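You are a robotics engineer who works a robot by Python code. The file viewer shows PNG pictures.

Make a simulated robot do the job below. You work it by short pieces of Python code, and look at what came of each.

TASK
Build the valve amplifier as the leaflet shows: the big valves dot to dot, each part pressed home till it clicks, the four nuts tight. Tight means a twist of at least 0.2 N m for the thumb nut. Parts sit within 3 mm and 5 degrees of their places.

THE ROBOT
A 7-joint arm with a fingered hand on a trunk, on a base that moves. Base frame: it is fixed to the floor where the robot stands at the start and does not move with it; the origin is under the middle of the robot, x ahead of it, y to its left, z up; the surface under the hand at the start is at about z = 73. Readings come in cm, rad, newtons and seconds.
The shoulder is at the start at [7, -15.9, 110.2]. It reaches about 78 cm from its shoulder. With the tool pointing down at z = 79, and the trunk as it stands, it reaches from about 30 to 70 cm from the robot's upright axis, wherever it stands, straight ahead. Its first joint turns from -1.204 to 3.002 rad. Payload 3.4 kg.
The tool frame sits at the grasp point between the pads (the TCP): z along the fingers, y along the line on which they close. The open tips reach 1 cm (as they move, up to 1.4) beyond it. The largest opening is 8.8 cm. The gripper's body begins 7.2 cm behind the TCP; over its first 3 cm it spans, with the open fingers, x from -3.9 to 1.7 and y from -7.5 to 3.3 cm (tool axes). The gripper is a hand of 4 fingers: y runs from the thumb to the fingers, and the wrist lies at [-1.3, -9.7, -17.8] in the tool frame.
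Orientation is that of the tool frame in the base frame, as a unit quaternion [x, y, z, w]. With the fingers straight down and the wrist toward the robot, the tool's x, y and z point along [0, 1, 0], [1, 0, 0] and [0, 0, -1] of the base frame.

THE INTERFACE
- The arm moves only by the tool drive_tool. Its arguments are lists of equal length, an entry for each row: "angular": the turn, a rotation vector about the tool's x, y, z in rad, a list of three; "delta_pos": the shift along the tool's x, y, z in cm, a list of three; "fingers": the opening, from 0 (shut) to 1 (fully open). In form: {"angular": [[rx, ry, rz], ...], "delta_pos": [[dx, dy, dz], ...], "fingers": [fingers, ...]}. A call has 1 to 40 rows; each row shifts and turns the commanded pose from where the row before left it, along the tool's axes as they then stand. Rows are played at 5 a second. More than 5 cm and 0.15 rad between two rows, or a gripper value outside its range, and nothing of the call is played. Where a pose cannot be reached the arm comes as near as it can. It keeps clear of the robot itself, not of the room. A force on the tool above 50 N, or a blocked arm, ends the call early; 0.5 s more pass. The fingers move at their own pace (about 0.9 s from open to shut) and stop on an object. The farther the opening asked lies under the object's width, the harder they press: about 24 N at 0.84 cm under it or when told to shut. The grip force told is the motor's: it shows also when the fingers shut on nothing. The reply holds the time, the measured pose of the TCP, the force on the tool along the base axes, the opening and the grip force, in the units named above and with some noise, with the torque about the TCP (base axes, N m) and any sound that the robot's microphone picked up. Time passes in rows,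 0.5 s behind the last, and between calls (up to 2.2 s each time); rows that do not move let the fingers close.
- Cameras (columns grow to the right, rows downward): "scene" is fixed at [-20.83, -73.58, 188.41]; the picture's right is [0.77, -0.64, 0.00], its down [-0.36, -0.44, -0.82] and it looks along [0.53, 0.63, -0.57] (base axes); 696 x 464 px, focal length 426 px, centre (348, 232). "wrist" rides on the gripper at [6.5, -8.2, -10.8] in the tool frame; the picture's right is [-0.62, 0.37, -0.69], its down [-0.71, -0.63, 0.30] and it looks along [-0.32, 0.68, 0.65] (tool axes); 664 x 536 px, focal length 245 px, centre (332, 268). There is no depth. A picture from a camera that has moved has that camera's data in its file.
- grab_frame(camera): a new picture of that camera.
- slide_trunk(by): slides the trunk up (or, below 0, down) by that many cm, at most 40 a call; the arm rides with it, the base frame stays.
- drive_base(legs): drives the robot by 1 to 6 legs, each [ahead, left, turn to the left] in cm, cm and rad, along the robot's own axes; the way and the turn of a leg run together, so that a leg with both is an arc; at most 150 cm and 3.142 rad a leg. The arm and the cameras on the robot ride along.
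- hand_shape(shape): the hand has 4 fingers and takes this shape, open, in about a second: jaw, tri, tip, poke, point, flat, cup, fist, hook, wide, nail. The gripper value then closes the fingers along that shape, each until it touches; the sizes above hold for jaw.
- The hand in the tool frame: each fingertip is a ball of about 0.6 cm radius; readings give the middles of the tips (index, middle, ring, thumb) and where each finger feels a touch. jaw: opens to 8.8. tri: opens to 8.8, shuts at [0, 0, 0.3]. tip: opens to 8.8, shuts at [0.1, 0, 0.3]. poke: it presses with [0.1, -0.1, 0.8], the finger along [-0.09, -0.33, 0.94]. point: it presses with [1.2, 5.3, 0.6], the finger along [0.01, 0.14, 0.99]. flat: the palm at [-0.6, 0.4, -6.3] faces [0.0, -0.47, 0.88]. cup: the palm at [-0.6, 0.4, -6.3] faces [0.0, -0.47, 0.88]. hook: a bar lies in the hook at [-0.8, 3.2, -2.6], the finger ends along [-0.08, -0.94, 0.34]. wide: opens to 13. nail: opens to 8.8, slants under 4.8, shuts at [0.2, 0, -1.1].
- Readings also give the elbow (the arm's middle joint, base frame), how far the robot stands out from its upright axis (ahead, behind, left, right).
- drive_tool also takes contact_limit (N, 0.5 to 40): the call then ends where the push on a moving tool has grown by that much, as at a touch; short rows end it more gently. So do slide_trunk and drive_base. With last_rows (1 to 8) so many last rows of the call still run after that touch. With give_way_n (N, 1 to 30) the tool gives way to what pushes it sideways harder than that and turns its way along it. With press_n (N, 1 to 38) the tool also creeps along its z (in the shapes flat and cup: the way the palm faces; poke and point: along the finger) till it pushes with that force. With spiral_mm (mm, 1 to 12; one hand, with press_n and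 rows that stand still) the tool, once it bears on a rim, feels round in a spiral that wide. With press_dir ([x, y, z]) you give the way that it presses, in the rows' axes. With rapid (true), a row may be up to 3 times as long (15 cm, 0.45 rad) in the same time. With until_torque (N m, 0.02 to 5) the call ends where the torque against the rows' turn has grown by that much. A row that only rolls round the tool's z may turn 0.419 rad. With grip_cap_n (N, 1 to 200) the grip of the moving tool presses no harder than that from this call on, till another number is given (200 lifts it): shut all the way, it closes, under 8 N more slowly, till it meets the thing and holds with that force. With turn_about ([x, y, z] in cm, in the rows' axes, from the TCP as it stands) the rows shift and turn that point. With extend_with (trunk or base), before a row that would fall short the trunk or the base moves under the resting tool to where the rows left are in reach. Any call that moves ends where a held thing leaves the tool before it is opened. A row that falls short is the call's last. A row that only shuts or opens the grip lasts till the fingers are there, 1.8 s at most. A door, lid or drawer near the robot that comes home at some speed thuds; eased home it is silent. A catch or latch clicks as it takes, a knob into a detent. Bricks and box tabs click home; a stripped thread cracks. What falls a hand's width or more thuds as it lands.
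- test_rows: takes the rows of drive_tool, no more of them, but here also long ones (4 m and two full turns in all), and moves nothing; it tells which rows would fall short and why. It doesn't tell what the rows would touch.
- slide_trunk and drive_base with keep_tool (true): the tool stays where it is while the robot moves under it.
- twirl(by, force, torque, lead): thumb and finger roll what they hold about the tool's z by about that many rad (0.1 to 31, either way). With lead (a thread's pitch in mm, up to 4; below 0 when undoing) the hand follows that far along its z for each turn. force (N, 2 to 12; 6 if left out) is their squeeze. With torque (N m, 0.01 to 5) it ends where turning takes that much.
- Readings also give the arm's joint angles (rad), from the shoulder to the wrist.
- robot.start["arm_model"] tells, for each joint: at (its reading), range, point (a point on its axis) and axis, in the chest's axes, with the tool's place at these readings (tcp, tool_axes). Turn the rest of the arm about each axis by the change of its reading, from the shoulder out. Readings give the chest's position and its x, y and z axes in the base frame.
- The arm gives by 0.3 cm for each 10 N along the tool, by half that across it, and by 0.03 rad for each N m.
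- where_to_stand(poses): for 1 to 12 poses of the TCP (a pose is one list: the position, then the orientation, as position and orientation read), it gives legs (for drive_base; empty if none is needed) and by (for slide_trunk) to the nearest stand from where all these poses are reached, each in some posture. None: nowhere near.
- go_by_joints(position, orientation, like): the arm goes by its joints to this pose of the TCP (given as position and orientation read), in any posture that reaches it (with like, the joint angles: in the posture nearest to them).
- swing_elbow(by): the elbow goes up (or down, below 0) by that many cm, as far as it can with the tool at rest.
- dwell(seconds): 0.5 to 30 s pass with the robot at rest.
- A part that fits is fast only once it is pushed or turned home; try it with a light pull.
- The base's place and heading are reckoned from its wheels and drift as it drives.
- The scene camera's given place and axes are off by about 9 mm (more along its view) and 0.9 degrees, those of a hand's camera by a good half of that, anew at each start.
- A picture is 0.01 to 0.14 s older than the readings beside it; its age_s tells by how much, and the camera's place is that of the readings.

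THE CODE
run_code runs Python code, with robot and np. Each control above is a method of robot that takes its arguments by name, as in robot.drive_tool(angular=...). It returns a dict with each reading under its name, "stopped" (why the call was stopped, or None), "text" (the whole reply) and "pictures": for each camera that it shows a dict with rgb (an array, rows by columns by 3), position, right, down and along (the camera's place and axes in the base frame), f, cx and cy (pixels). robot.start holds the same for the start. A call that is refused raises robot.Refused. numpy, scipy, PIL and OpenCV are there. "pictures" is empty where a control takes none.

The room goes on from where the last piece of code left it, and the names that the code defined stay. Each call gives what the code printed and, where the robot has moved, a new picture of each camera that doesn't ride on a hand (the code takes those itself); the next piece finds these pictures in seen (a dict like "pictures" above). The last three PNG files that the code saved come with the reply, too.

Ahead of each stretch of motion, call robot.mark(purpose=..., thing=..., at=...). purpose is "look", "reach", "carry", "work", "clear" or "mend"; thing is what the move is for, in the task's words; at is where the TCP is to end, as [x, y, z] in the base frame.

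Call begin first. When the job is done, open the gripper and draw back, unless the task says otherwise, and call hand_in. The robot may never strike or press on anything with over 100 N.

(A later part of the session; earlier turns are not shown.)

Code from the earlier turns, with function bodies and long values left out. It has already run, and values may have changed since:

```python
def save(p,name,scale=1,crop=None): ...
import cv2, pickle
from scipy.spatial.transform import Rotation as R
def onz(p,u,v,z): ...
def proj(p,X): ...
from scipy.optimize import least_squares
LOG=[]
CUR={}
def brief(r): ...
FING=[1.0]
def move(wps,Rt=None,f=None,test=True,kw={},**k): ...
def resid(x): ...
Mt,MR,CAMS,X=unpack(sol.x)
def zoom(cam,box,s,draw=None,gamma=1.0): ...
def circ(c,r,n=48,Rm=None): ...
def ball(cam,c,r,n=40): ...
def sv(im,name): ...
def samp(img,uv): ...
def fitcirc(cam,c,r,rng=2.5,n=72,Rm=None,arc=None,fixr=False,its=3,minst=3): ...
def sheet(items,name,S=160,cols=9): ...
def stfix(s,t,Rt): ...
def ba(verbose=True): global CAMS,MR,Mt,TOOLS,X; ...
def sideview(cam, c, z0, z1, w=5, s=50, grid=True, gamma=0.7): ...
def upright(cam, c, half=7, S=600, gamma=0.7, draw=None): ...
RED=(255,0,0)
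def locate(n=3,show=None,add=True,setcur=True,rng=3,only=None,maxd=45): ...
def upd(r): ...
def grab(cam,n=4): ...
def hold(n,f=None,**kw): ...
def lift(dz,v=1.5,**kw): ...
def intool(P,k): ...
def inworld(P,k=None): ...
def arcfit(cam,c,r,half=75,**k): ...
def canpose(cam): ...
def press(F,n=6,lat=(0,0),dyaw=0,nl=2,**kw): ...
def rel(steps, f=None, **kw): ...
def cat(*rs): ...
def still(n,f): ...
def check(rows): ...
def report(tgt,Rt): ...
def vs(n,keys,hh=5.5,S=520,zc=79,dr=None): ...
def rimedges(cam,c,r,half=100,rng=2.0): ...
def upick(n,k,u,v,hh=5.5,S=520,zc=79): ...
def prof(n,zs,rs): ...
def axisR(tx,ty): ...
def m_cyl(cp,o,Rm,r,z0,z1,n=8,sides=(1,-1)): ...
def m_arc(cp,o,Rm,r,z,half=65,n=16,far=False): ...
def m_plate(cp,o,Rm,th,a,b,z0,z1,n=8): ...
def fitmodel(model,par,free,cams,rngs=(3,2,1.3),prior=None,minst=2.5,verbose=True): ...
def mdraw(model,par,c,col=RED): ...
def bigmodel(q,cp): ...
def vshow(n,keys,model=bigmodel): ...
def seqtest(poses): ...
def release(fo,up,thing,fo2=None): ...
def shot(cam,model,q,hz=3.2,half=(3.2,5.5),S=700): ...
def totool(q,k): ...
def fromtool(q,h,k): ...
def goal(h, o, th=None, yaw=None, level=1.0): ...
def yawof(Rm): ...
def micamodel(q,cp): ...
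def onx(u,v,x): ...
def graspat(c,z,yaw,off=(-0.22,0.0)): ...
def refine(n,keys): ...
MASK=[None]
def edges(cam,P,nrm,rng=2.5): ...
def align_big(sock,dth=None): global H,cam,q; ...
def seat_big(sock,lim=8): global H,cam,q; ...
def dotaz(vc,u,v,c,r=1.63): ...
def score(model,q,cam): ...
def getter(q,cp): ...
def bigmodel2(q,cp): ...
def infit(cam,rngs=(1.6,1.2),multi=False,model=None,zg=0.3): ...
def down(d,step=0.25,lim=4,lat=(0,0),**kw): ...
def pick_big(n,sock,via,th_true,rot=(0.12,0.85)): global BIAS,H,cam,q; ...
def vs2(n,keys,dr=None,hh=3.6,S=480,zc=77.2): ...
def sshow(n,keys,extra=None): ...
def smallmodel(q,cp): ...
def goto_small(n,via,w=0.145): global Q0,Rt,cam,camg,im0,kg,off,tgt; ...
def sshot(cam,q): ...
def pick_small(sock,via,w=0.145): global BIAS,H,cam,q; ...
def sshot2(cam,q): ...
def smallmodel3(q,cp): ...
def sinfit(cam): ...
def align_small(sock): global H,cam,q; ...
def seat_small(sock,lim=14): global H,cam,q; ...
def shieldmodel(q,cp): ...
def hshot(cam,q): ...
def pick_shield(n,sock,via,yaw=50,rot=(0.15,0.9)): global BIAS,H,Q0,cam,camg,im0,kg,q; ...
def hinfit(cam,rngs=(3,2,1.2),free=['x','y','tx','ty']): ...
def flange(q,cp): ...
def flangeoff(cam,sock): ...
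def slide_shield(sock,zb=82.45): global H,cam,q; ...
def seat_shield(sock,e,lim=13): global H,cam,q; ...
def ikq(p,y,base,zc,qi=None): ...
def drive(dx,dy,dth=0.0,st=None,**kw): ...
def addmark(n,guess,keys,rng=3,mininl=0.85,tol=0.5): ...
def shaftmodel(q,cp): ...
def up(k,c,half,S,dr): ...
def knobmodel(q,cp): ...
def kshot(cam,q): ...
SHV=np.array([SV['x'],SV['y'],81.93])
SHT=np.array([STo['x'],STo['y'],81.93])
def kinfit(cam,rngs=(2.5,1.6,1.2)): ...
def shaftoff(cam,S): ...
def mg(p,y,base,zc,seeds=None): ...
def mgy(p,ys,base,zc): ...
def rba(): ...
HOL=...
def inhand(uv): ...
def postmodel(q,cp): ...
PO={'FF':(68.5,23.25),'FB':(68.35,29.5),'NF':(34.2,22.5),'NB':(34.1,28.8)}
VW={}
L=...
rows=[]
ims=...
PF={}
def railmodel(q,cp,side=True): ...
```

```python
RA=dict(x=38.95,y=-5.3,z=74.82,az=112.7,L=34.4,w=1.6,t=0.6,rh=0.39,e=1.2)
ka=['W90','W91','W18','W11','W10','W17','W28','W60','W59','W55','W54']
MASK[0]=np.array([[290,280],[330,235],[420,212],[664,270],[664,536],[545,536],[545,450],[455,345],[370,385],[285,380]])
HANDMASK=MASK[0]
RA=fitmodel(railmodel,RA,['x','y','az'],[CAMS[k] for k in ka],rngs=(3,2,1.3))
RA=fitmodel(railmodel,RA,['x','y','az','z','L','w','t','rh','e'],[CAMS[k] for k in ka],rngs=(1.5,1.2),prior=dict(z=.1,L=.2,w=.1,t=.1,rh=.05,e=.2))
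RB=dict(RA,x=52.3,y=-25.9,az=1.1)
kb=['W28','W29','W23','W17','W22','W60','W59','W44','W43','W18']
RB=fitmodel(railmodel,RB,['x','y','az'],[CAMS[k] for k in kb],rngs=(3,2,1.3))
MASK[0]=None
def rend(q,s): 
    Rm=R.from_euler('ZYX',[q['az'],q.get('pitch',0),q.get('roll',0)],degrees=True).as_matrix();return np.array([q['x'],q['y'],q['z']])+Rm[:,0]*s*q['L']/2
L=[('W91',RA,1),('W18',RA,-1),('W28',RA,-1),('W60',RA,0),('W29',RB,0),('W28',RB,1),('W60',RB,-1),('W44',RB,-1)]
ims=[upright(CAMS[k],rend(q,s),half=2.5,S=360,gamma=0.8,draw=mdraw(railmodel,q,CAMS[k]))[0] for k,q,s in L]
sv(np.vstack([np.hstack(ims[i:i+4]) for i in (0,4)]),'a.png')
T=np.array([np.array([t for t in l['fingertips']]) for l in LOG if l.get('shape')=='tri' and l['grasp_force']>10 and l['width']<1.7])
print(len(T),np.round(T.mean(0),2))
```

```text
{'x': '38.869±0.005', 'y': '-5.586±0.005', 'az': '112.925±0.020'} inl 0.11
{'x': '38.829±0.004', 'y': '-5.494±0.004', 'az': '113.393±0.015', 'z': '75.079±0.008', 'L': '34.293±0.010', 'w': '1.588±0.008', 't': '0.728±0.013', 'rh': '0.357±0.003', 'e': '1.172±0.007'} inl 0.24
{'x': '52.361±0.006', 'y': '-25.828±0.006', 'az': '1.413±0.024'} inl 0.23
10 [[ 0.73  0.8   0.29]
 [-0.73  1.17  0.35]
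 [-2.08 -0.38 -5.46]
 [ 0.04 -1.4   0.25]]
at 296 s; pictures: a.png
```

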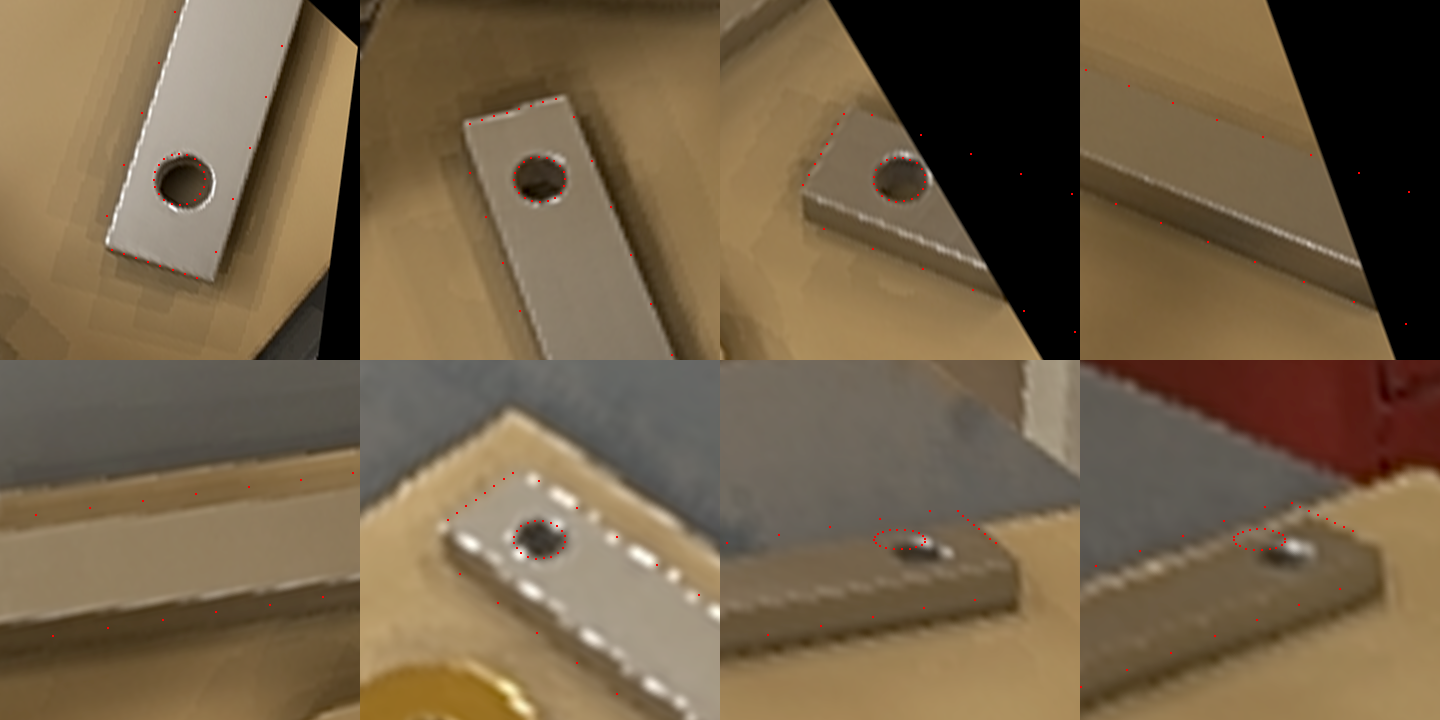

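```python
def pick(k,c,u,v,z,half=2.5,S=360):
    im,vc=upright(CAMS[k],c,half=half,S=S);return onz(vc,u,v,z)
z=74.82
a1=[pick('W91',HOL['A1'],320,240,z,2.2,500),pick('W90',HOL['A1'],318,247,z,2.2,500)]
a2=[pick('W18',HOL['A2'],183,151,z),pick('W11',HOL['A2'],177,150,z),pick('W28',HOL['A2'],178,151,z)]
b2=[pick('W28',HOL['B2'],191,151,z)]
b1=[pick('W60',HOL['B1'],181,134,z),pick('W44',HOL['B1'],171,139,z),pick('W43',HOL['B1'],166,139,z)]
for a in (a1,a2,b1,b2): print(np.round(a,2).tolist())
def fromholes(p,q_): 
    c=(p+q_)/2;d=p-q_;print('L',np.linalg.norm(d));return dict(x=c[0],y=c[1],z=74.82,az=np.degrees(np.arctan2(d[1],d[0])),L=34.35,w=1.6,t=0.6,rh=0.38,e=1.2)
RA=fromholes(np.mean(a1,0),np.mean(a2,0));RB=fromholes(np.mean(b2,0),np.mean(b1,0));print(RA,RB)
L=[('W91',RA,1),('W18',RA,-1),('W28',RA,-1),('W60',RA,0),('W29',RB,0),('W28',RB,1),('W60',RB,-1),('W44',RB,-1)]
ims=[upright(CAMS[k],rend(q,s),half=2.5,S=360,gamma=0.8,draw=mdraw(railmodel,q,CAMS[k]))[0] for k,q,s in L]
sv(np.vstack([np.hstack(ims[i:i+4]) for i in (0,4)]),'a.png')
```

```text
[[31.98, 10.19, 74.82], [31.96, 10.22, 74.82]]
[[45.64, -21.39, 74.82], [45.71, -21.37, 74.82], [45.49, -21.33, 74.82]]
[[34.86, -26.32, 74.82], [34.86, -26.09, 74.82], [34.97, -26.07, 74.82]]
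[[69.68, -25.59, 74.82]]
L 34.386974025410076
L 34.78556442031159
{'x': np.float64(38.79275363133296), 'y': np.float64(-5.579196257748999), 'z': 74.82, 'az': np.float64(113.38507158621407), 'L': 34.35, 'w': 1.6, 't': 0.6, 'rh': 0.38, 'e': 1.2} {'x': np.float64(52.288119810292756), 'y': np.float64(-25.87326895082697), 'z': 74.82, 'az': np.float64(0.9482699163289624), 'L': 34.35, 'w': 1.6, 't': 0.6, 'rh': 0.38, 'e': 1.2}
at 296 s; pictures: a.png
```

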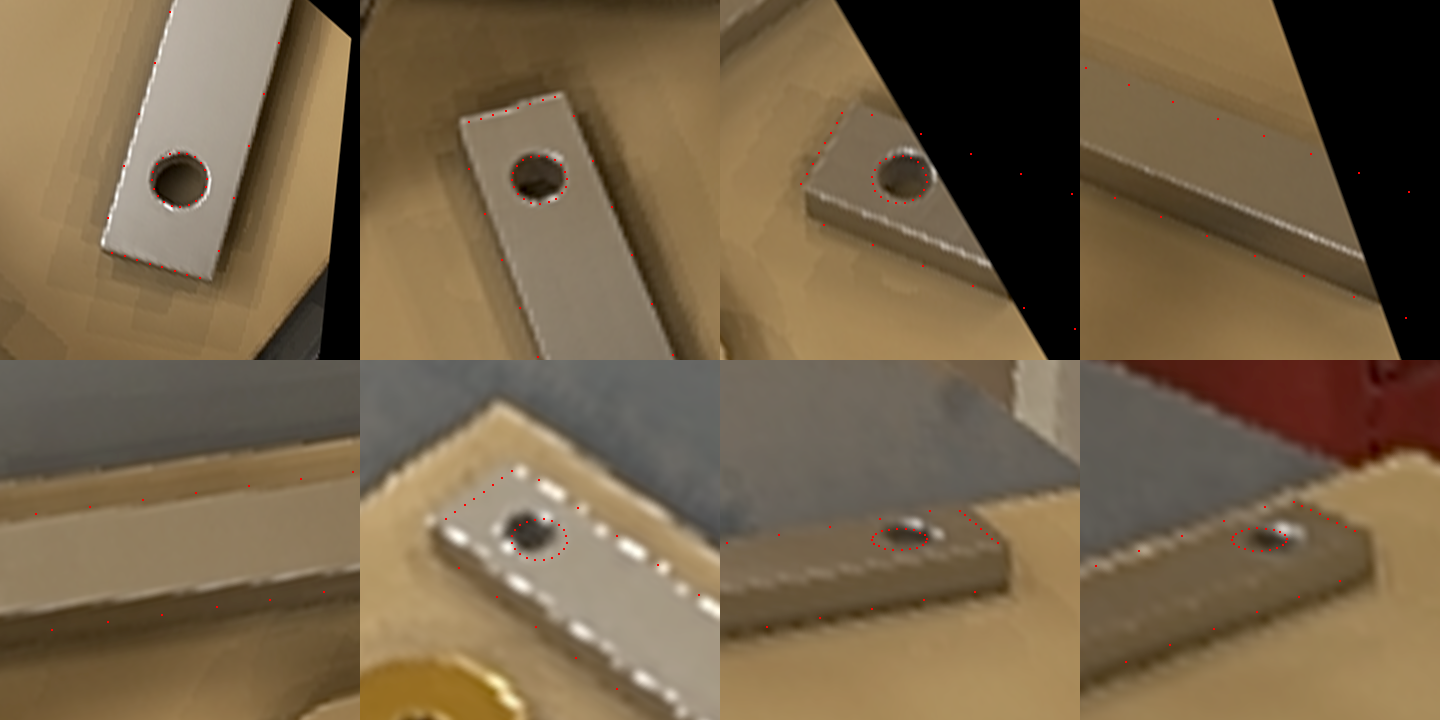

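```python
r=release(0.47,4.0,'knob')
cam=locate();f=fitcirc(cam,SHT+[0,0,0.8],1.45,rng=3);print(f['c'],f['r'],f['inl'])
sv(upright(cam,SHT+[0,0,0.3],half=3.5,S=600,draw=[(circ(SHT+[0,0,0.8],1.47,40),RED)])[0],'a.png')
cA=np.array([RA['x'],RA['y'],74.82]);yA=RA['az']-90
tgt,Rt=graspat(cA,75.2,yA,off=(0.15,0))
robot.mark(purpose='reach',thing='rail',at=tgt.tolist())
hov=tgt+[0,0,5.0]
r=move([(38.8,9,86.5),(hov[0],hov[1]+1,83),hov],Rt,0.55,rot=(0.3,1),round_=4)
r=upd(robot.hand_shape(shape='nail'));FING[0]=1.0;brief(r);print(r['fingertips'])
cam=locate();report(hov,Rt);save(cam,'b.png',1.5)
```

```text
stopped: None | clock=298.6 position=[38.89, 18.1, 86.03] contact_force=[1.0, 0.0, -0.1] wrist_torque=[0.0, -0.02, 0.0] width=4.15 grasp_force=0.1 joint angles=[1.997, 0.972, 0.401, 2.231, 0.326, 0.281, -1.979] yaw=71.8 zaxis [ 0.001  0.004 -1.   ]
   > joints allow a turn about the tool's z of: [6.109, -3.491]
W92 tool [38.81 18.16 86.17] corr [-0.029 -0.002  0.005 -0.     0.    -0.   ] marks [('d1', [-0.1, -0.2]), ('d2', [0.1, 0.2]), ('n1', [-0.2, 0.4])]
[39.27642918 18.04972045 82.73      ] 1.4379165769016655 0.6944444444444444
stopped: None | clock=301.8 position=[38.92, -5.64, 80.33] contact_force=[0.9, 0.7, 0.2] wrist_torque=[0.01, 0.01, -0.02] width=4.69 grasp_force=0.0 joint angles=[2.772, 1.297, -0.829, 2.143, -0.675, 0.487, -0.813] yaw=23.4 zaxis [ 0.002  0.003 -1.   ]
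   > joints allow a turn about the tool's z of: [2.094, -0.175]
   rows 14 err [0.14 0.03 0.13] rot err [ 0.003 -0.002  0.002]
stopped: None | clock=302.7 position=[38.9, -5.63, 80.34] contact_force=[-0.5, -0.8, -0.5] wrist_torque=[-0.04, 0.0, -0.01] width=7.74 grasp_force=0.1 joint angles=[2.772, 1.295, -0.829, 2.145, -0.675, 0.487, -0.815] yaw=23.4 zaxis [ 0.004  0.002 -1.   ]
[[-0.03, 4.86, 0.24], [-0.74, -0.29, -3.65], [-2.08, -0.57, -4.6], [-0.03, -4.98, 0.09]]
W93 tool [38.9  -5.7  80.32] corr [0. 0. 0. 0. 0. 0.] marks []
   err [0.05 0.02 0.12] rot err [ 0.001 -0.002  0.003]
at 303 s; pictures: scene, a.png, b.png
```

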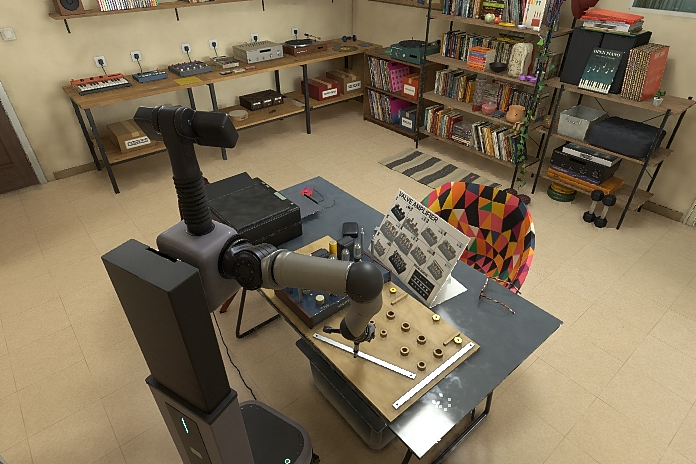

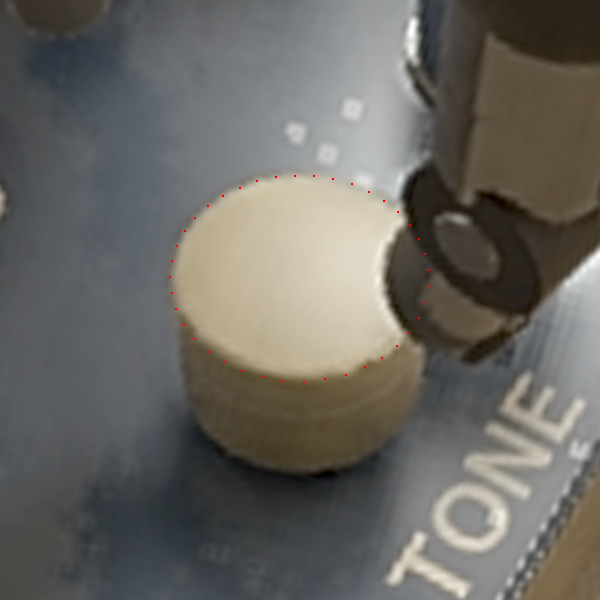

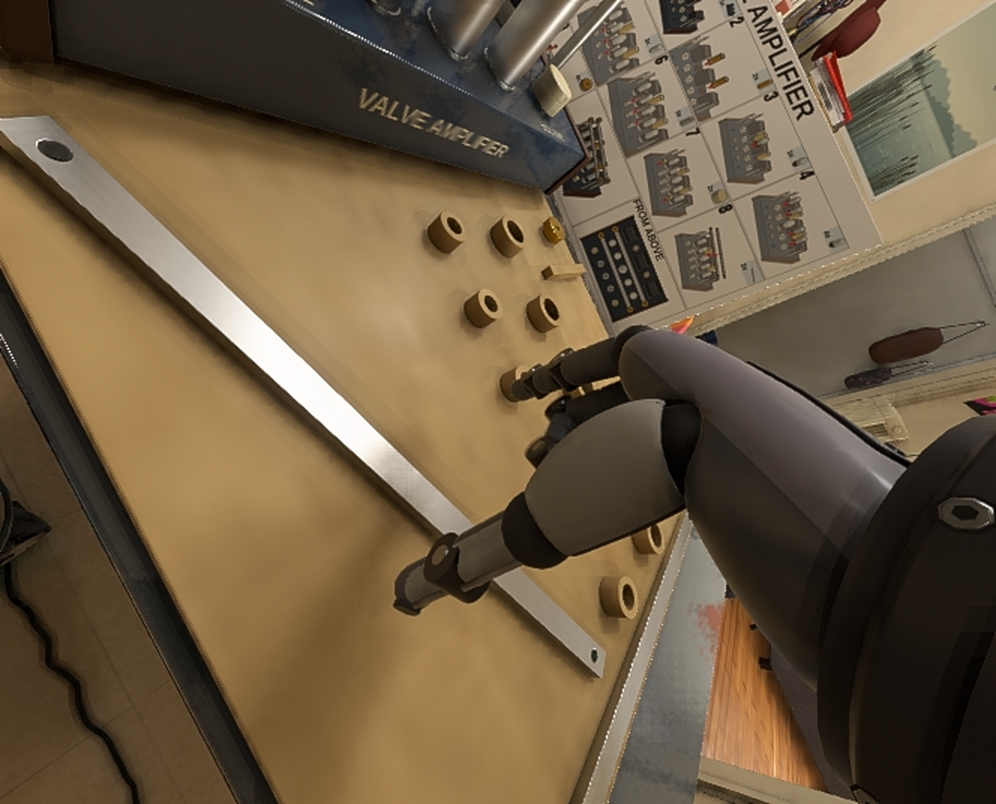

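```python
MASK[0]=np.array([[255,385],[330,235],[420,212],[664,270],[664,536],[545,536],[545,450],[455,345],[370,385],[280,415]])
RA2=fitmodel(railmodel,RA,['x','y','az'],[cam],rngs=(3,2,1.3));MASK[0]=None
def rshot(cam,q,extra=(),half=2.5,S=450,ends=(1,0,-1),name='a.png'):
    ims=[upright(cam,rend(q,s),half=half,S=S,gamma=0.8,draw=mdraw(railmodel,q,cam)+list(extra))[0] for s in ends]
    sv(np.hstack(ims),name)
rshot(cam,RA2)
seqtest([((38.9,-5.6,76),23.4),((39,-5.6,80),23.4),((42,-3,88),-20),((46,2,96),-70),((50,15,97),-88.8),((51.2,29.1,96),-88.8),((51.2,29.1,92),-88.8)])
```

```text
{'x': '39.001±0.007', 'y': '-5.765±0.011', 'az': '113.548±0.025'} inl 0.49
every row is in reach
at 305 s; pictures: scene, a.png
```

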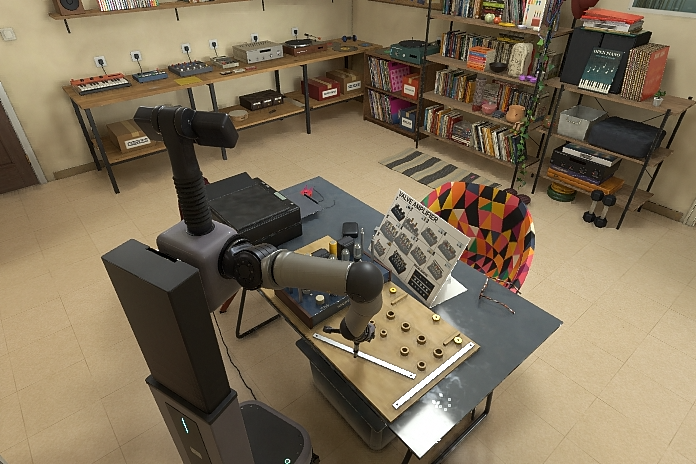

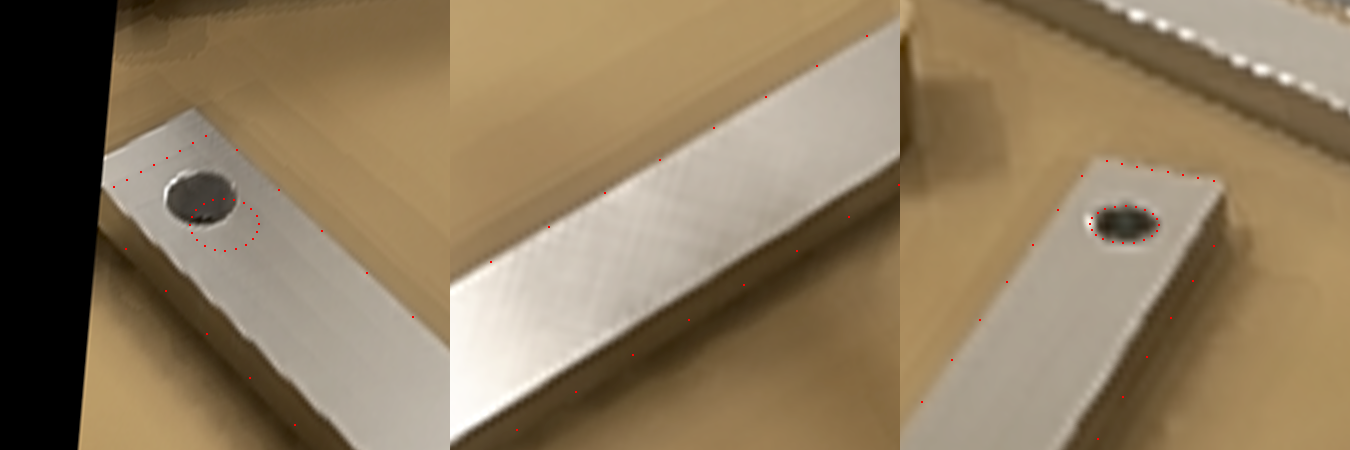

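```python
cam93=cam
def railmodel(q,cp):
    Rm=R.from_euler('ZYX',[q['az'],q.get('pitch',0),q.get('roll',0)],degrees=True).as_matrix();o=np.array([q['x'],q['y'],q['z']])  # o: middle of top face
    out=[];Lh=q['L']/2;w=q['w']/2;l=Rm.T@(cp-o)
    xs=np.linspace(-Lh-0.8,Lh+0.8,48)
    for s in (1,-1):
        out.append((o+np.c_[xs,np.full(48,s*w),np.zeros(48)]@Rm.T,np.tile(Rm[:,0],(48,1))))
        if l[1]*s>w+3: out.append((o+np.c_[xs,np.full(48,s*w),np.full(48,-q['t'])]@Rm.T,np.tile(Rm[:,0],(48,1))))
    for s in (1,-1):
        a=np.linspace(0,2*np.pi,24,endpoint=False)
        out.append((o+np.c_[s*Lh+q['rh']*np.cos(a),q['rh']*np.sin(a),0*a]@Rm.T,np.c_[-np.sin(a),np.cos(a),0*a]@Rm.T))
        ys=np.linspace(-w+0.15,w-0.15,12)
        out.append((o+np.c_[np.full(12,s*(Lh+q['e'])),ys,np.zeros(12)]@Rm.T,np.tile(Rm[:,1],(12,1))))
    return out
_,v1=upright(cam,rend(RA2,1),half=2.5,S=450);_,v2=upright(cam,rend(RA2,-1),half=2.5,S=450)
for z in (74.82,74.9,75.0,75.1):
    p1=onz(v1,200,198,z);p2=onz(v2,225,226,z);print(z,np.round(p1,2),np.round(p2,2),np.linalg.norm(p1-p2))
print(cam['position'])
q=fromholes(onz(v1,200,198,75.0),onz(v2,225,226,75.0));q['z']=75.0
MASK[0]=np.array([[255,385],[330,235],[420,212],[664,270],[664,536],[545,536],[545,450],[455,345],[370,385],[280,415]])
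RA2=fitmodel(railmodel,q,['x','y','az','z','t','w','e','rh','pitch'],[cam],rngs=(2,1.5,1.2),prior=dict(pitch=0.3));MASK[0]=None
rshot(cam,RA2)
```

```text
74.82 [31.96 10.44 74.82] [ 45.85 -21.49  74.82] 34.81969521949264
74.9 [31.95 10.37 74.9 ] [ 45.76 -21.41  74.9 ] 34.64667444811248
75.0 [31.93 10.28 75.  ] [ 45.66 -21.29  75.  ] 34.430398483887345
75.1 [31.91 10.2  75.1 ] [ 45.55 -21.18  75.1 ] 34.2141225196622
[28.77736345 -3.44931714 90.91966015]
L 34.430398483887345
Traceback (most recent call last):
  File "code121", line 21, in <module>
    RA2=fitmodel(railmodel,q,['x','y','az','z','t','w','e','rh','pitch'],[cam],rngs=(2,1.5,1.2),prior=dict(pitch=0.3));MASK[0]=None
  File "code38", line 33, in fitmodel
    s=least_squares(res,[par[k] for k in free],loss='cauchy',x_scale='jac');par.update(zip(free,s.x))
                         ~~~^^^
KeyError: 'pitch'
at 305 s; pictures: none, as the robot has not moved
```

```python
q.update(pitch=0,roll=0)
RA2=fitmodel(railmodel,q,['x','y','az','z','t','w','e','rh','pitch'],[cam],rngs=(2,1.5,1.2),prior=dict(pitch=0.3));MASK[0]=None
rshot(cam,RA2)
```

```text
{'x': '38.776±0.011', 'y': '-5.516±0.052', 'az': '113.471±0.089', 'z': '75.048±0.022', 't': '0.739±0.015', 'w': '1.567±0.007', 'e': '1.178±0.011', 'rh': '0.383±0.004', 'pitch': '0.059±0.172'} inl 0.83
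at 305 s; pictures: a.png
```

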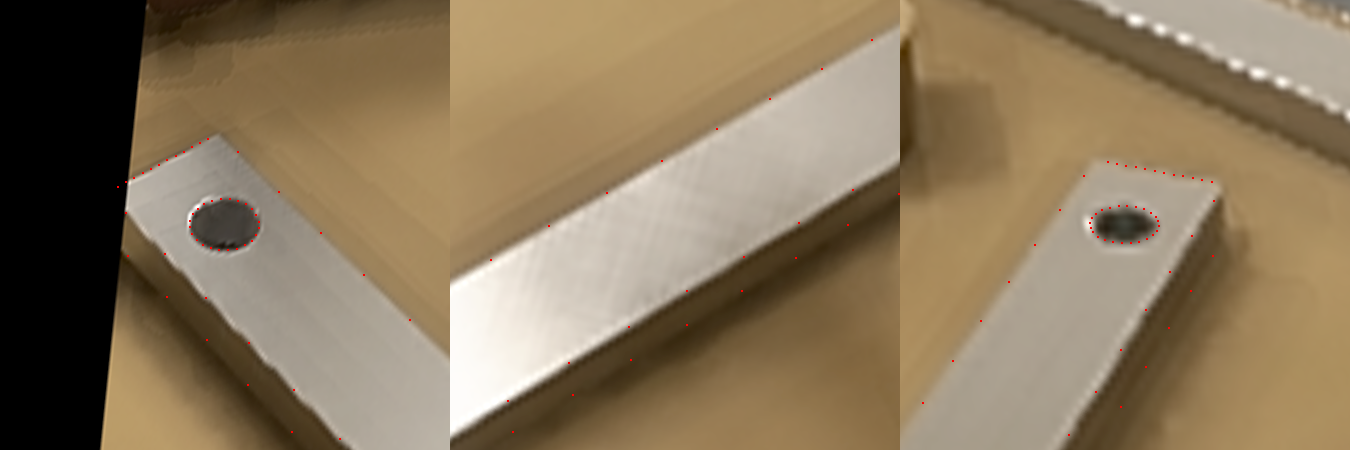

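```python
def vscale(P): return [(np.array([[P[0],P[1],z] for z in np.arange(74.2,75.21,0.2)]),(0,255,0))]
Rm=R.from_euler('z',RA2['az'],degrees=True).as_matrix();o=np.array([RA2['x'],RA2['y'],RA2['z']])
cor=lambda s,t:o+Rm@np.array([s*18.37,t*0.8,0])
L=[(cam93,cor(-1,1)),(cam93,o+Rm@[8,0.8,0]),(CAMS['W28'],cor(-1,-1)),(CAMS['W60'],o+Rm@[-2,-0.8,0]),(CAMS['W55'],o+Rm@[0,-0.8,0]),(CAMS['W59'],o+Rm@[-2,-0.8,0])]
ims=[upright(c,P-[0,0,0.3],half=1.3,S=460,gamma=0.6,draw=vscale(P))[0] for c,P in L]
sv(np.vstack([np.hstack(ims[:3]),np.hstack(ims[3:])]),'a.png')
```

```text
at 305 s; pictures: a.png
```

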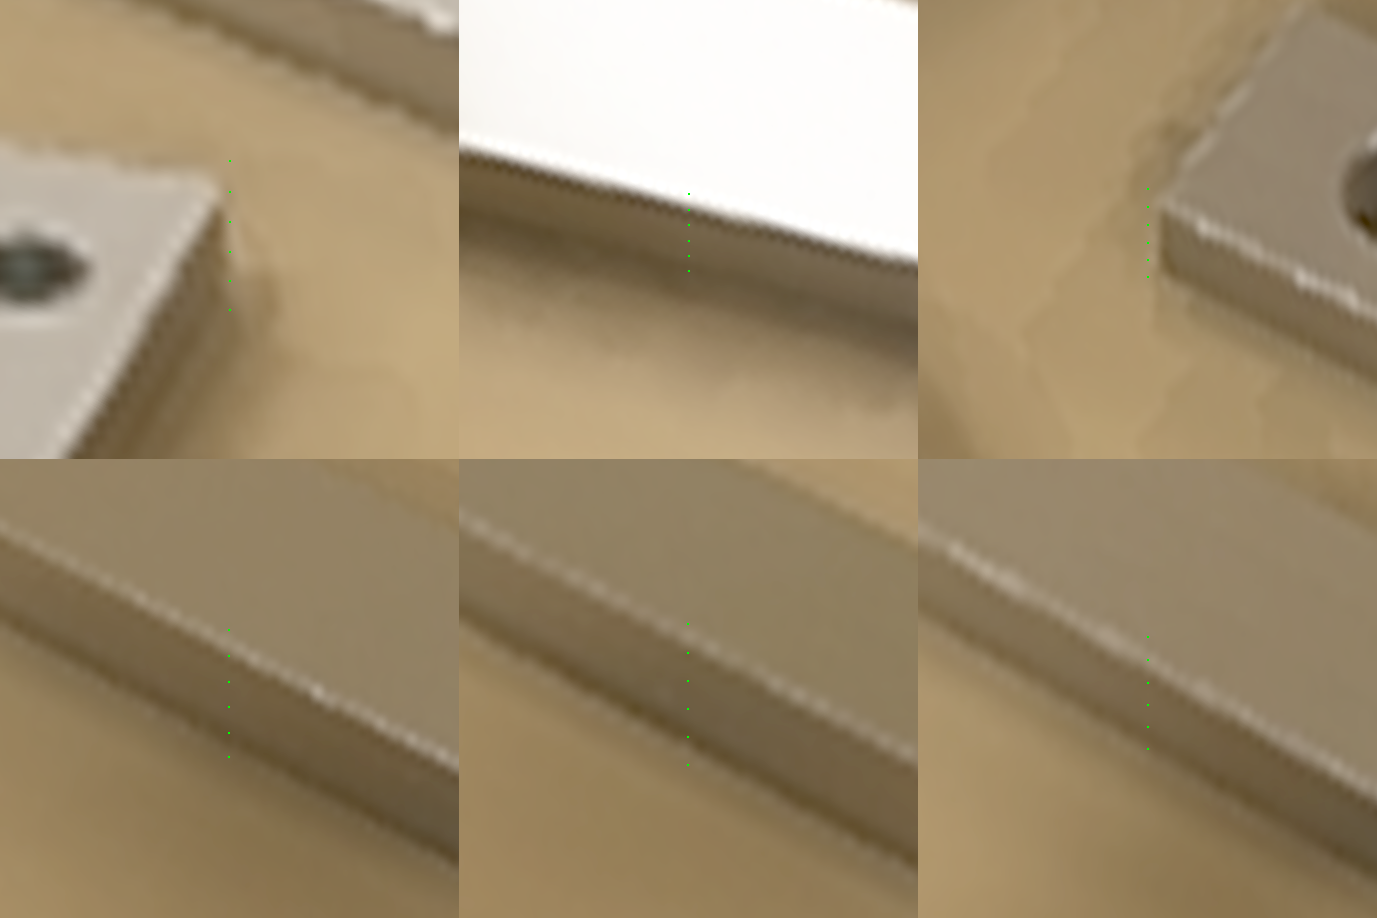

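```python
RA=dict(RA2,t=0.8,w=1.6,pitch=0,roll=0,e=1.2,rh=0.385)
cA=np.array([38.79,-5.55,75.03]);yA=23.45
tgt,Rt=graspat(cA,75.2,yA,off=(0.0,-0.05))
robot.mark(purpose='reach',thing='rail',at=tgt.tolist())
r=upd(robot.hand_shape(shape='tri'));FING[0]=1.0
CUR['p'],CUR['R']=TOOLS['W93'][0].copy(),TOOLS['W93'][1].copy()
r=move([tgt+[0,0,0.55]],Rt,0.36,v=1.3,nmin=5)
cam=locate();report(tgt,Rt);print(r['fingertips'])
MASK[0]=HANDMASK
q=fitmodel(railmodel,RA,['x','y','az','z'],[cam],rngs=(3,2,1.3));MASK[0]=None
def railtool(q,k):
    t,Rt=TOOLS[k];Rm=R.from_euler('ZYX',[q['az'],q['pitch'],q['roll']],degrees=True).as_matrix()
    return Rt.T@(np.array([q['x'],q['y'],q['z']])-t),Rt.T@Rm
def railfrom(h,k,q0):
    t,Rt=TOOLS[k];o=t+Rt@h[0];e=R.from_matrix(Rt@h[1]).as_euler('ZYX',degrees=True);return dict(q0,x=o[0],y=o[1],z=o[2],az=e[0],pitch=e[1],roll=e[2])
print(np.round(railtool(q,cam['key'])[0],2));rshot(cam,q);save(cam,'b.png',1.5)
```

```text
stopped: None | clock=308.2 position=[38.64, -5.55, 75.61] contact_force=[0.4, 0.2, 0.0] wrist_torque=[0.01, 0.0, -0.02] width=3.07 grasp_force=0.0 joint angles=[2.588, 1.473, -0.646, 2.019, -0.661, 0.468, -0.934] yaw=23.4 zaxis [ 0.004  0.002 -1.   ]
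   > joints allow a turn about the tool's z of: [2.269, -0.175]
   rows 6 err [-0.12 -0.06 -0.14] rot err [ 0.002 -0.004  0.001]
W94 tool [38.72 -5.58 75.61] corr [0. 0. 0. 0. 0. 0.] marks []
   err [-0.11 -0.05  0.41] rot err [ 0.001 -0.004  0.001]
[[0.67, 1.92, 0.29], [-0.69, 1.99, 0.23], [-2.08, -0.57, -4.6], [0.02, -2.16, 0.15]]
{'x': '38.864±0.004', 'y': '-5.528±0.006', 'az': '113.501±0.016', 'z': '75.044±0.005'} inl 0.62
[-0.    0.15  0.56]
at 308 s; pictures: scene, a.png, b.png
```

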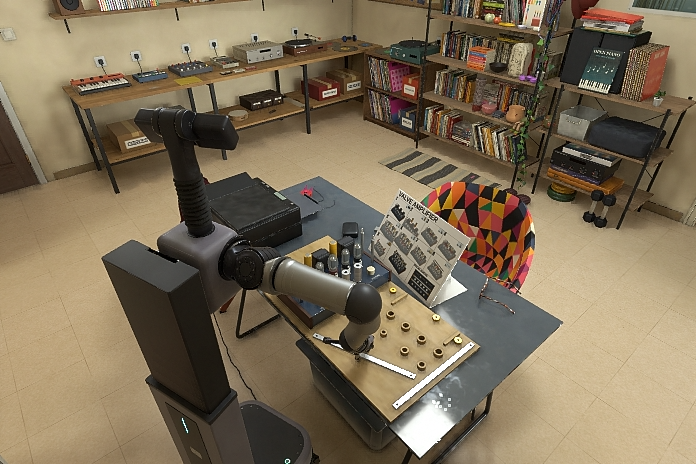

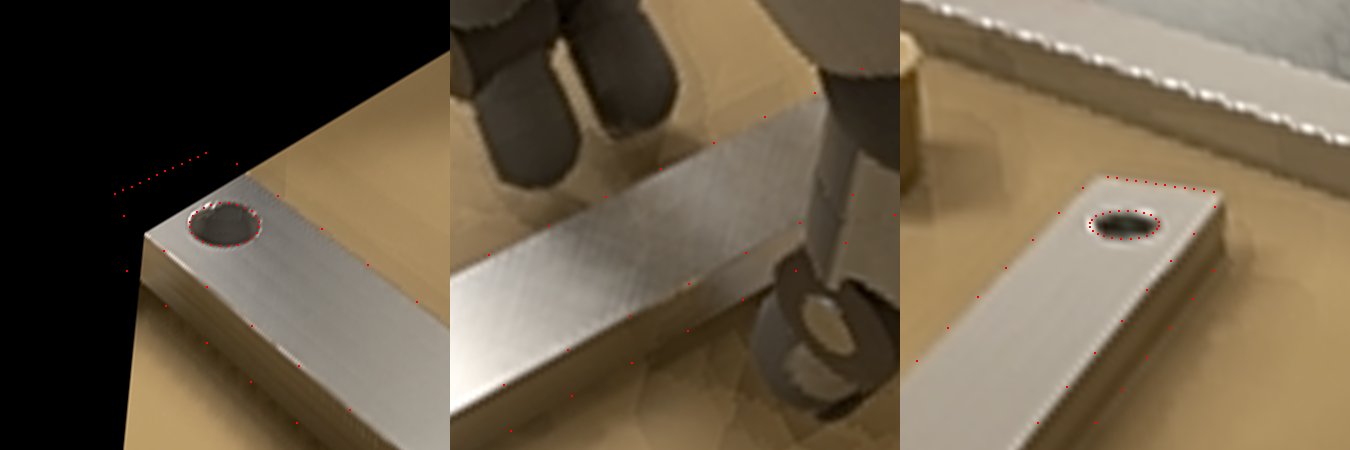

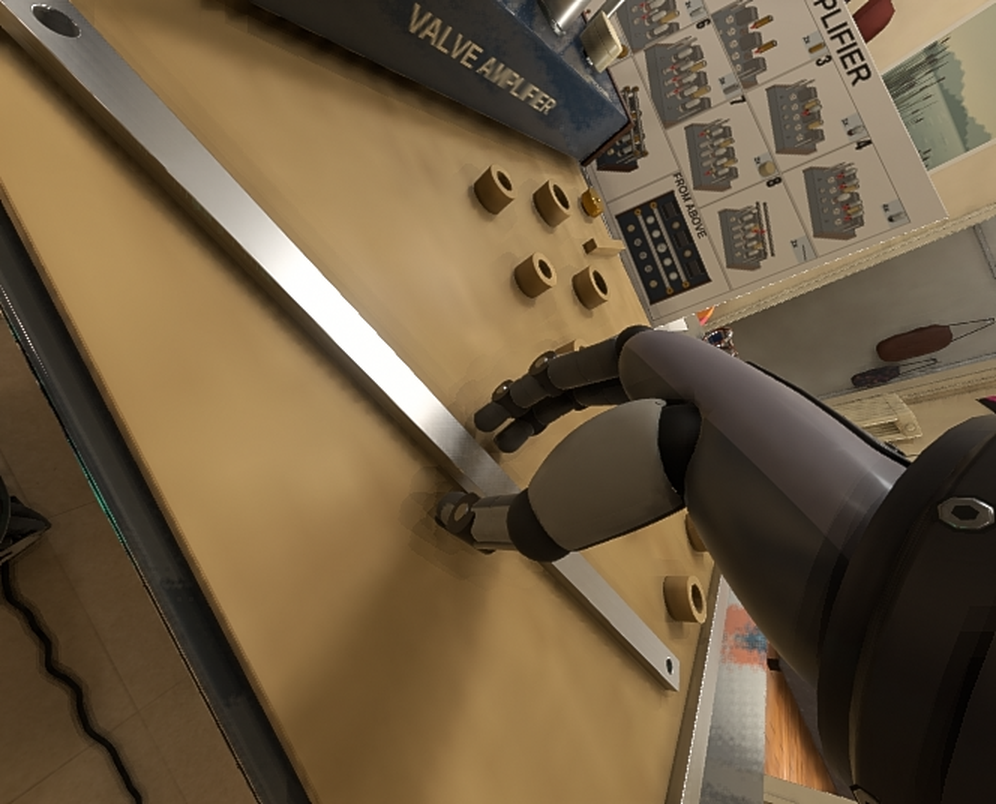

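```python
d=CUR['R']@np.array([0.25,0.2,0]);d[2]=-0.42
r=rel([d/2,d/2],contact_limit=3)
r=hold(1,0.0,grip_cap_n=20);print(r['fingertips'])
cam=locate();MASK[0]=HANDMASK
q=fitmodel(railmodel,q,['x','y','az','z'],[cam],rngs=(4,2,1.3));MASK[0]=None
HR=railtool(q,cam['key']);print(np.round(HR[0],2))
robot.mark(purpose='carry',thing='rail',at=[51.45,29.1,92.7])
r=rel([(0,0,0.5),(0,0,0.8),(0,0,0.8),(0,0,0.5)]);print(r['fingertips'])
cam=locate()
def railfit(cam,h,rngs=(4,2.5,1.5,1.2),free=('x','y','z','az','pitch')):
    MASK[0]=HANDMASK
    try: q=fitmodel(railmodel,railfrom(h,cam['key'],RA),list(free),[cam],rngs=rngs,prior=dict(roll=2,x=.3,y=.3,z=.2))
    finally: MASK[0]=None
    h2=railtool(q,cam['key']);print('in tool',np.round(h2[0],2),'axis',np.round(h2[1][:,0],4));return q,h2
q,HR2=railfit(cam,HR);rshot(cam,q);save(cam,'b.png',1.5)
```

```text
stopped: None | clock=309.8 position=[38.86, -5.17, 75.25] contact_force=[-0.2, 0.1, 1.6] wrist_torque=[0.0, 0.08, 0.01] width=3.09 grasp_force=0.0 joint angles=[2.585, 1.504, -0.62, 2.005, -0.618, 0.454, -0.998] yaw=23.4 zaxis [ 0.001  0.002 -1.   ]
   > touch: [-, -, -, [0.29, -2.6, 0.98]]
   > joints allow a turn about the tool's z of: [2.269, -0.175]
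stopped: None | clock=311.4 position=[38.87, -5.21, 75.19] contact_force=[-1.3, -0.7, 4.1] wrist_torque=[0.03, 0.04, 0.0] width=0.68 grasp_force=19.7 joint angles=[2.583, 1.504, -0.62, 2.005, -0.616, 0.454, -1.0] yaw=23.4 zaxis [ 0.004  0.002 -1.   ]
   > mean force: [-0.81, -0.57, 3.1]
   > touch: [[0.63, 0.76, 0.57], [-0.83, 0.57, 0.33], -, [0.08, -1.01, 0.35]]
   > joints allow a turn about the tool's z of: [2.269, -0.175]
[[0.7, 0.93, 0.4], [-0.89, 0.86, 0.3], [-2.09, -0.58, -4.88], [-0.04, -1.31, 0.24]]
W95 tool [38.94 -5.23 75.26] corr [ 0.001 -0.015 -0.013 -0.     0.    -0.   ] marks [('n1', [-0.1, 0.6])]
{'x': '38.844±0.004', 'y': '-5.497±0.007', 'az': '113.647±0.018', 'z': '75.031±0.005'} inl 0.62
[-0.2  -0.2   0.23]
stopped: None | clock=312.8 position=[39.01, -5.21, 77.74] contact_force=[0.2, -0.5, -1.4] wrist_torque=[-0.04, 0.0, 0.03] width=0.59 grasp_force=20.4 joint angles=[2.597, 1.372, -0.658, 2.086, -0.63, 0.494, -0.89] yaw=23.4 zaxis [-0.004 -0.002 -1.   ]
   > touch: [[0.87, 0.61, 0.36], [-0.91, 0.59, 0.31], -, [0.07, -1.03, 0.24]]
   > joints allow a turn about the tool's z of: [2.094, -0.349]
[[0.89, 0.9, 0.35], [-0.89, 0.86, 0.3], [-2.07, -0.37, -5.59], [-0.08, -1.41, 0.28]]
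W96 tool [39.07 -5.23 77.67] corr [-0.003 -0.01  -0.019 -0.     0.    -0.   ] marks [('n1', [-0.3, 0.5])]
{'x': '39.137±0.019', 'y': '-5.105±0.092', 'z': '77.330±0.031', 'az': '114.268±0.161', 'pitch': '0.579±0.220'} inl 0.19
in tool [0.09 0.11 0.34] axis [ 0.9999 -0.0125  0.0082]
at 313 s; pictures: scene, a.png, b.png
```

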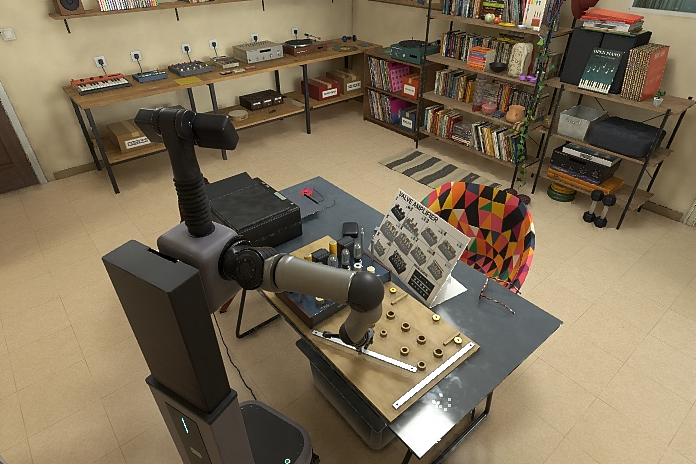

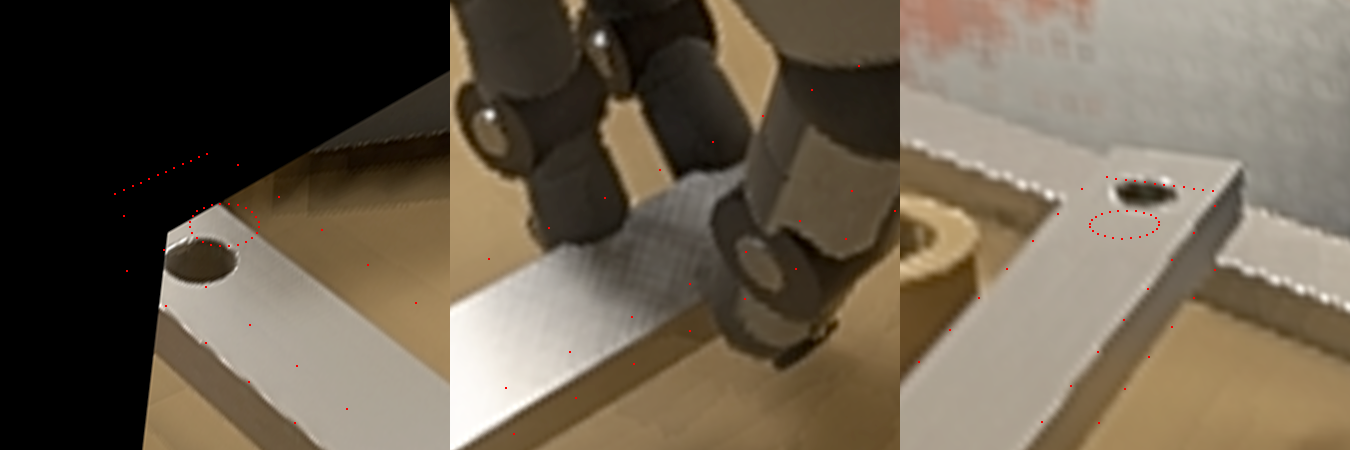

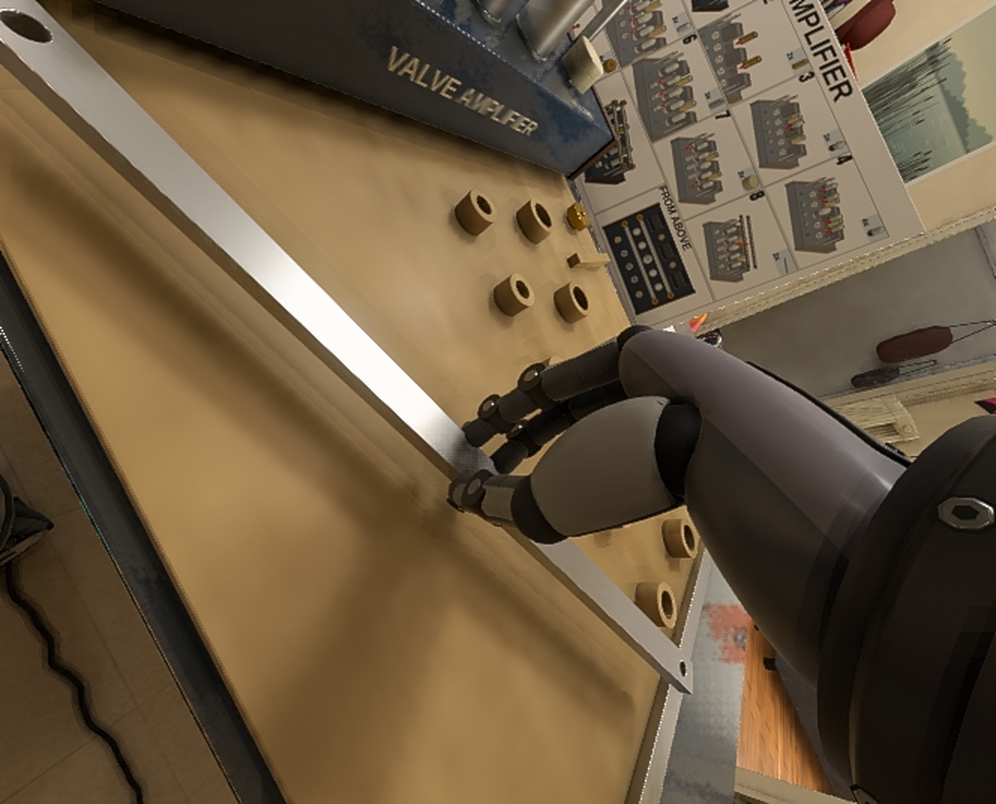

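```python
def railseed(cam,q,p1,p2,hc=(-0.22,0.28)):
    t,Rt=TOOLS[cam['key']]
    def res(x):
        g=dict(q,x=x[0],y=x[1],z=x[2],az=x[3],pitch=x[4]);h=Rt.T@(x[:3]-t)
        return np.r_[(proj(cam,rend(g,1))-p1)/0.5,(proj(cam,rend(g,-1))-p2)/0.5,(h[1]-hc[0])/0.05,(h[2]-hc[1])/0.1]
    s=least_squares(res,[q[k] for k in ('x','y','z','az','pitch')]);print('seed res',np.round(s.fun,1))
    return dict(q,**dict(zip(('x','y','z','az','pitch'),s.x)))
_,v1=upright(cam,rend(q,1),half=2.5,S=450);_,v2=upright(cam,rend(q,-1),half=2.5,S=450)
p1=proj(cam,onz(v1,202,260,77.4));p2=proj(cam,onz(v2,245,191,77.4));print(p1,p2)
q=railseed(cam,q,p1,p2);HR=railtool(q,cam['key']);print(np.round(HR[0],2),np.round(HR[1][:,0],4))
q,HR2=railfit(cam,HR,rngs=(2,1.5,1.2),free=('x','y','z','az','pitch','roll'));rshot(cam,q)
# reference: same fit on the picture where the rail still lay flat
c95=CAMS['W95'];c95['key']='W95'
q95,_=railfit(c95,railtool(dict(RA,x=38.844,y=-5.497,z=75.03,az=113.647),'W95'),rngs=(2,1.5,1.2),free=('x','y','z','az','pitch','roll'))
```

```text
[18.44007325 17.78548315] [455.72433759 445.83346683]
seed res [-0.1  0.  -0.1  0.1  0.3 -0.4]
[-0.1  -0.2   0.24] [ 0.9995 -0.0206  0.0231]
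{'x': '38.891±0.011', 'y': '-5.209±0.042', 'z': '77.343±0.014', 'az': '114.494±0.073', 'pitch': '1.843±0.104', 'roll': '0.699±0.355'} inl 0.68
in tool [ 0.09 -0.15  0.33] axis [ 0.9994 -0.0163  0.0303]
{'x': '38.794±0.012', 'y': '-5.236±0.057', 'z': '74.945±0.019', 'az': '113.192±0.096', 'pitch': '0.632±0.138', 'roll': '0.320±0.344'} inl 0.66
in tool [ 0.05 -0.14  0.32] axis [0.9999 0.0075 0.012 ]
at 313 s; pictures: a.png
```

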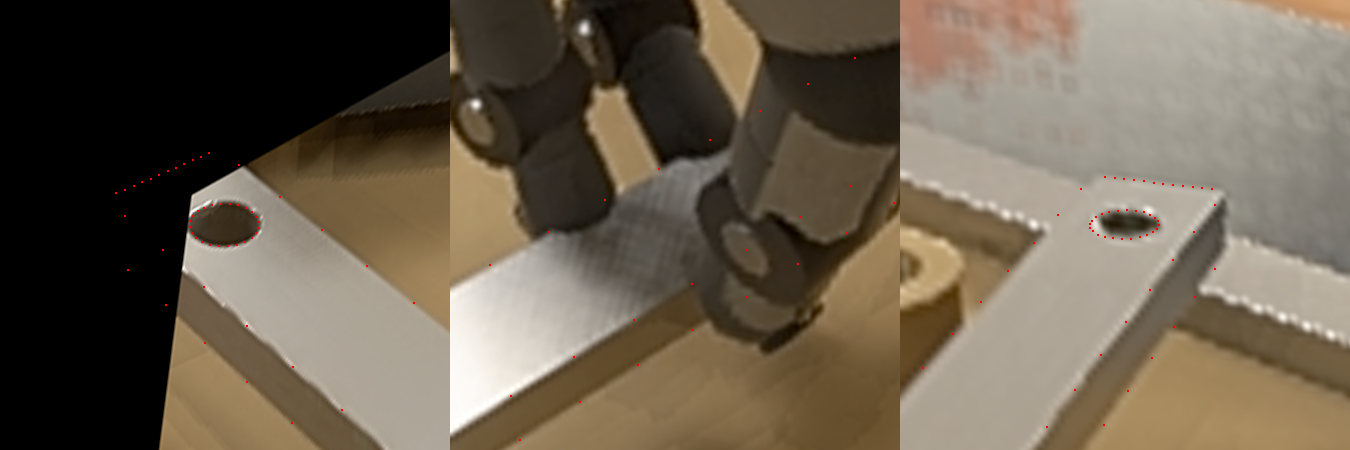

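```python
MASK[0]=HANDMASK
for k,g in (('W94',dict(x=38.864,y=-5.528,z=75.044,az=113.5)),('W95',dict(x=38.844,y=-5.497,z=75.03,az=113.647))):
    g=fitmodel(railmodel,dict(RA,**g),['x','y','z','az','w','t','rh','e'],[CAMS[k]],rngs=(1.6,1.2,1.2))
MASK[0]=None
RA.update(w=g['w'],t=g['t'],rh=g['rh'],e=g['e'])
q95,_=railfit(c95,railtool(g,'W95'),rngs=(1.5,1.2),free=('x','y','z','az','pitch'))
q,HR2=railfit(cam,HR,rngs=(2,1.5,1.2),free=('x','y','z','az','pitch'))
cam=locate();q,HR2=railfit(cam,HR,rngs=(2,1.5,1.2),free=('x','y','z','az','pitch'))
print(CUR['r']['fingertips'])
```

```text
{'x': '38.856±0.004', 'y': '-5.527±0.010', 'z': '75.038±0.008', 'az': '113.482±0.012', 'w': '1.567±0.007', 't': '0.755±0.010', 'rh': '0.385±0.003', 'e': '1.234±0.030'} inl 0.74
{'x': '38.822±0.004', 'y': '-5.535±0.009', 'z': '75.057±0.008', 'az': '113.639±0.011', 'w': '1.561±0.007', 't': '0.769±0.009', 'rh': '0.389±0.003', 'e': '1.125±0.030'} inl 0.73
{'x': '38.826±0.008', 'y': '-5.557±0.038', 'z': '75.063±0.012', 'az': '113.678±0.068', 'pitch': '-0.054±0.094'} inl 0.72
in tool [-0.25 -0.24  0.2 ] axis [ 1.    -0.001 -0.   ]
{'x': '38.933±0.009', 'y': '-5.523±0.037', 'z': '77.467±0.013', 'az': '114.957±0.064', 'pitch': '1.151±0.091'} inl 0.71
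in tool [-0.21 -0.24  0.21] axis [ 0.9995 -0.0245  0.0183]
W97 tool [39.07 -5.23 77.67] corr [-0.003 -0.01  -0.019 -0.     0.    -0.   ] marks [('n1', [-0.3, 0.5])]
{'x': '38.933±0.009', 'y': '-5.527±0.037', 'z': '77.468±0.013', 'az': '114.963±0.064', 'pitch': '1.142±0.091'} inl 0.71
in tool [-0.22 -0.24  0.21] axis [ 0.9995 -0.0246  0.0181]
[[0.89, 0.9, 0.35], [-0.89, 0.86, 0.3], [-2.07, -0.37, -5.59], [-0.08, -1.41, 0.28]]
at 313 s; pictures: none, as the robot has not moved
```

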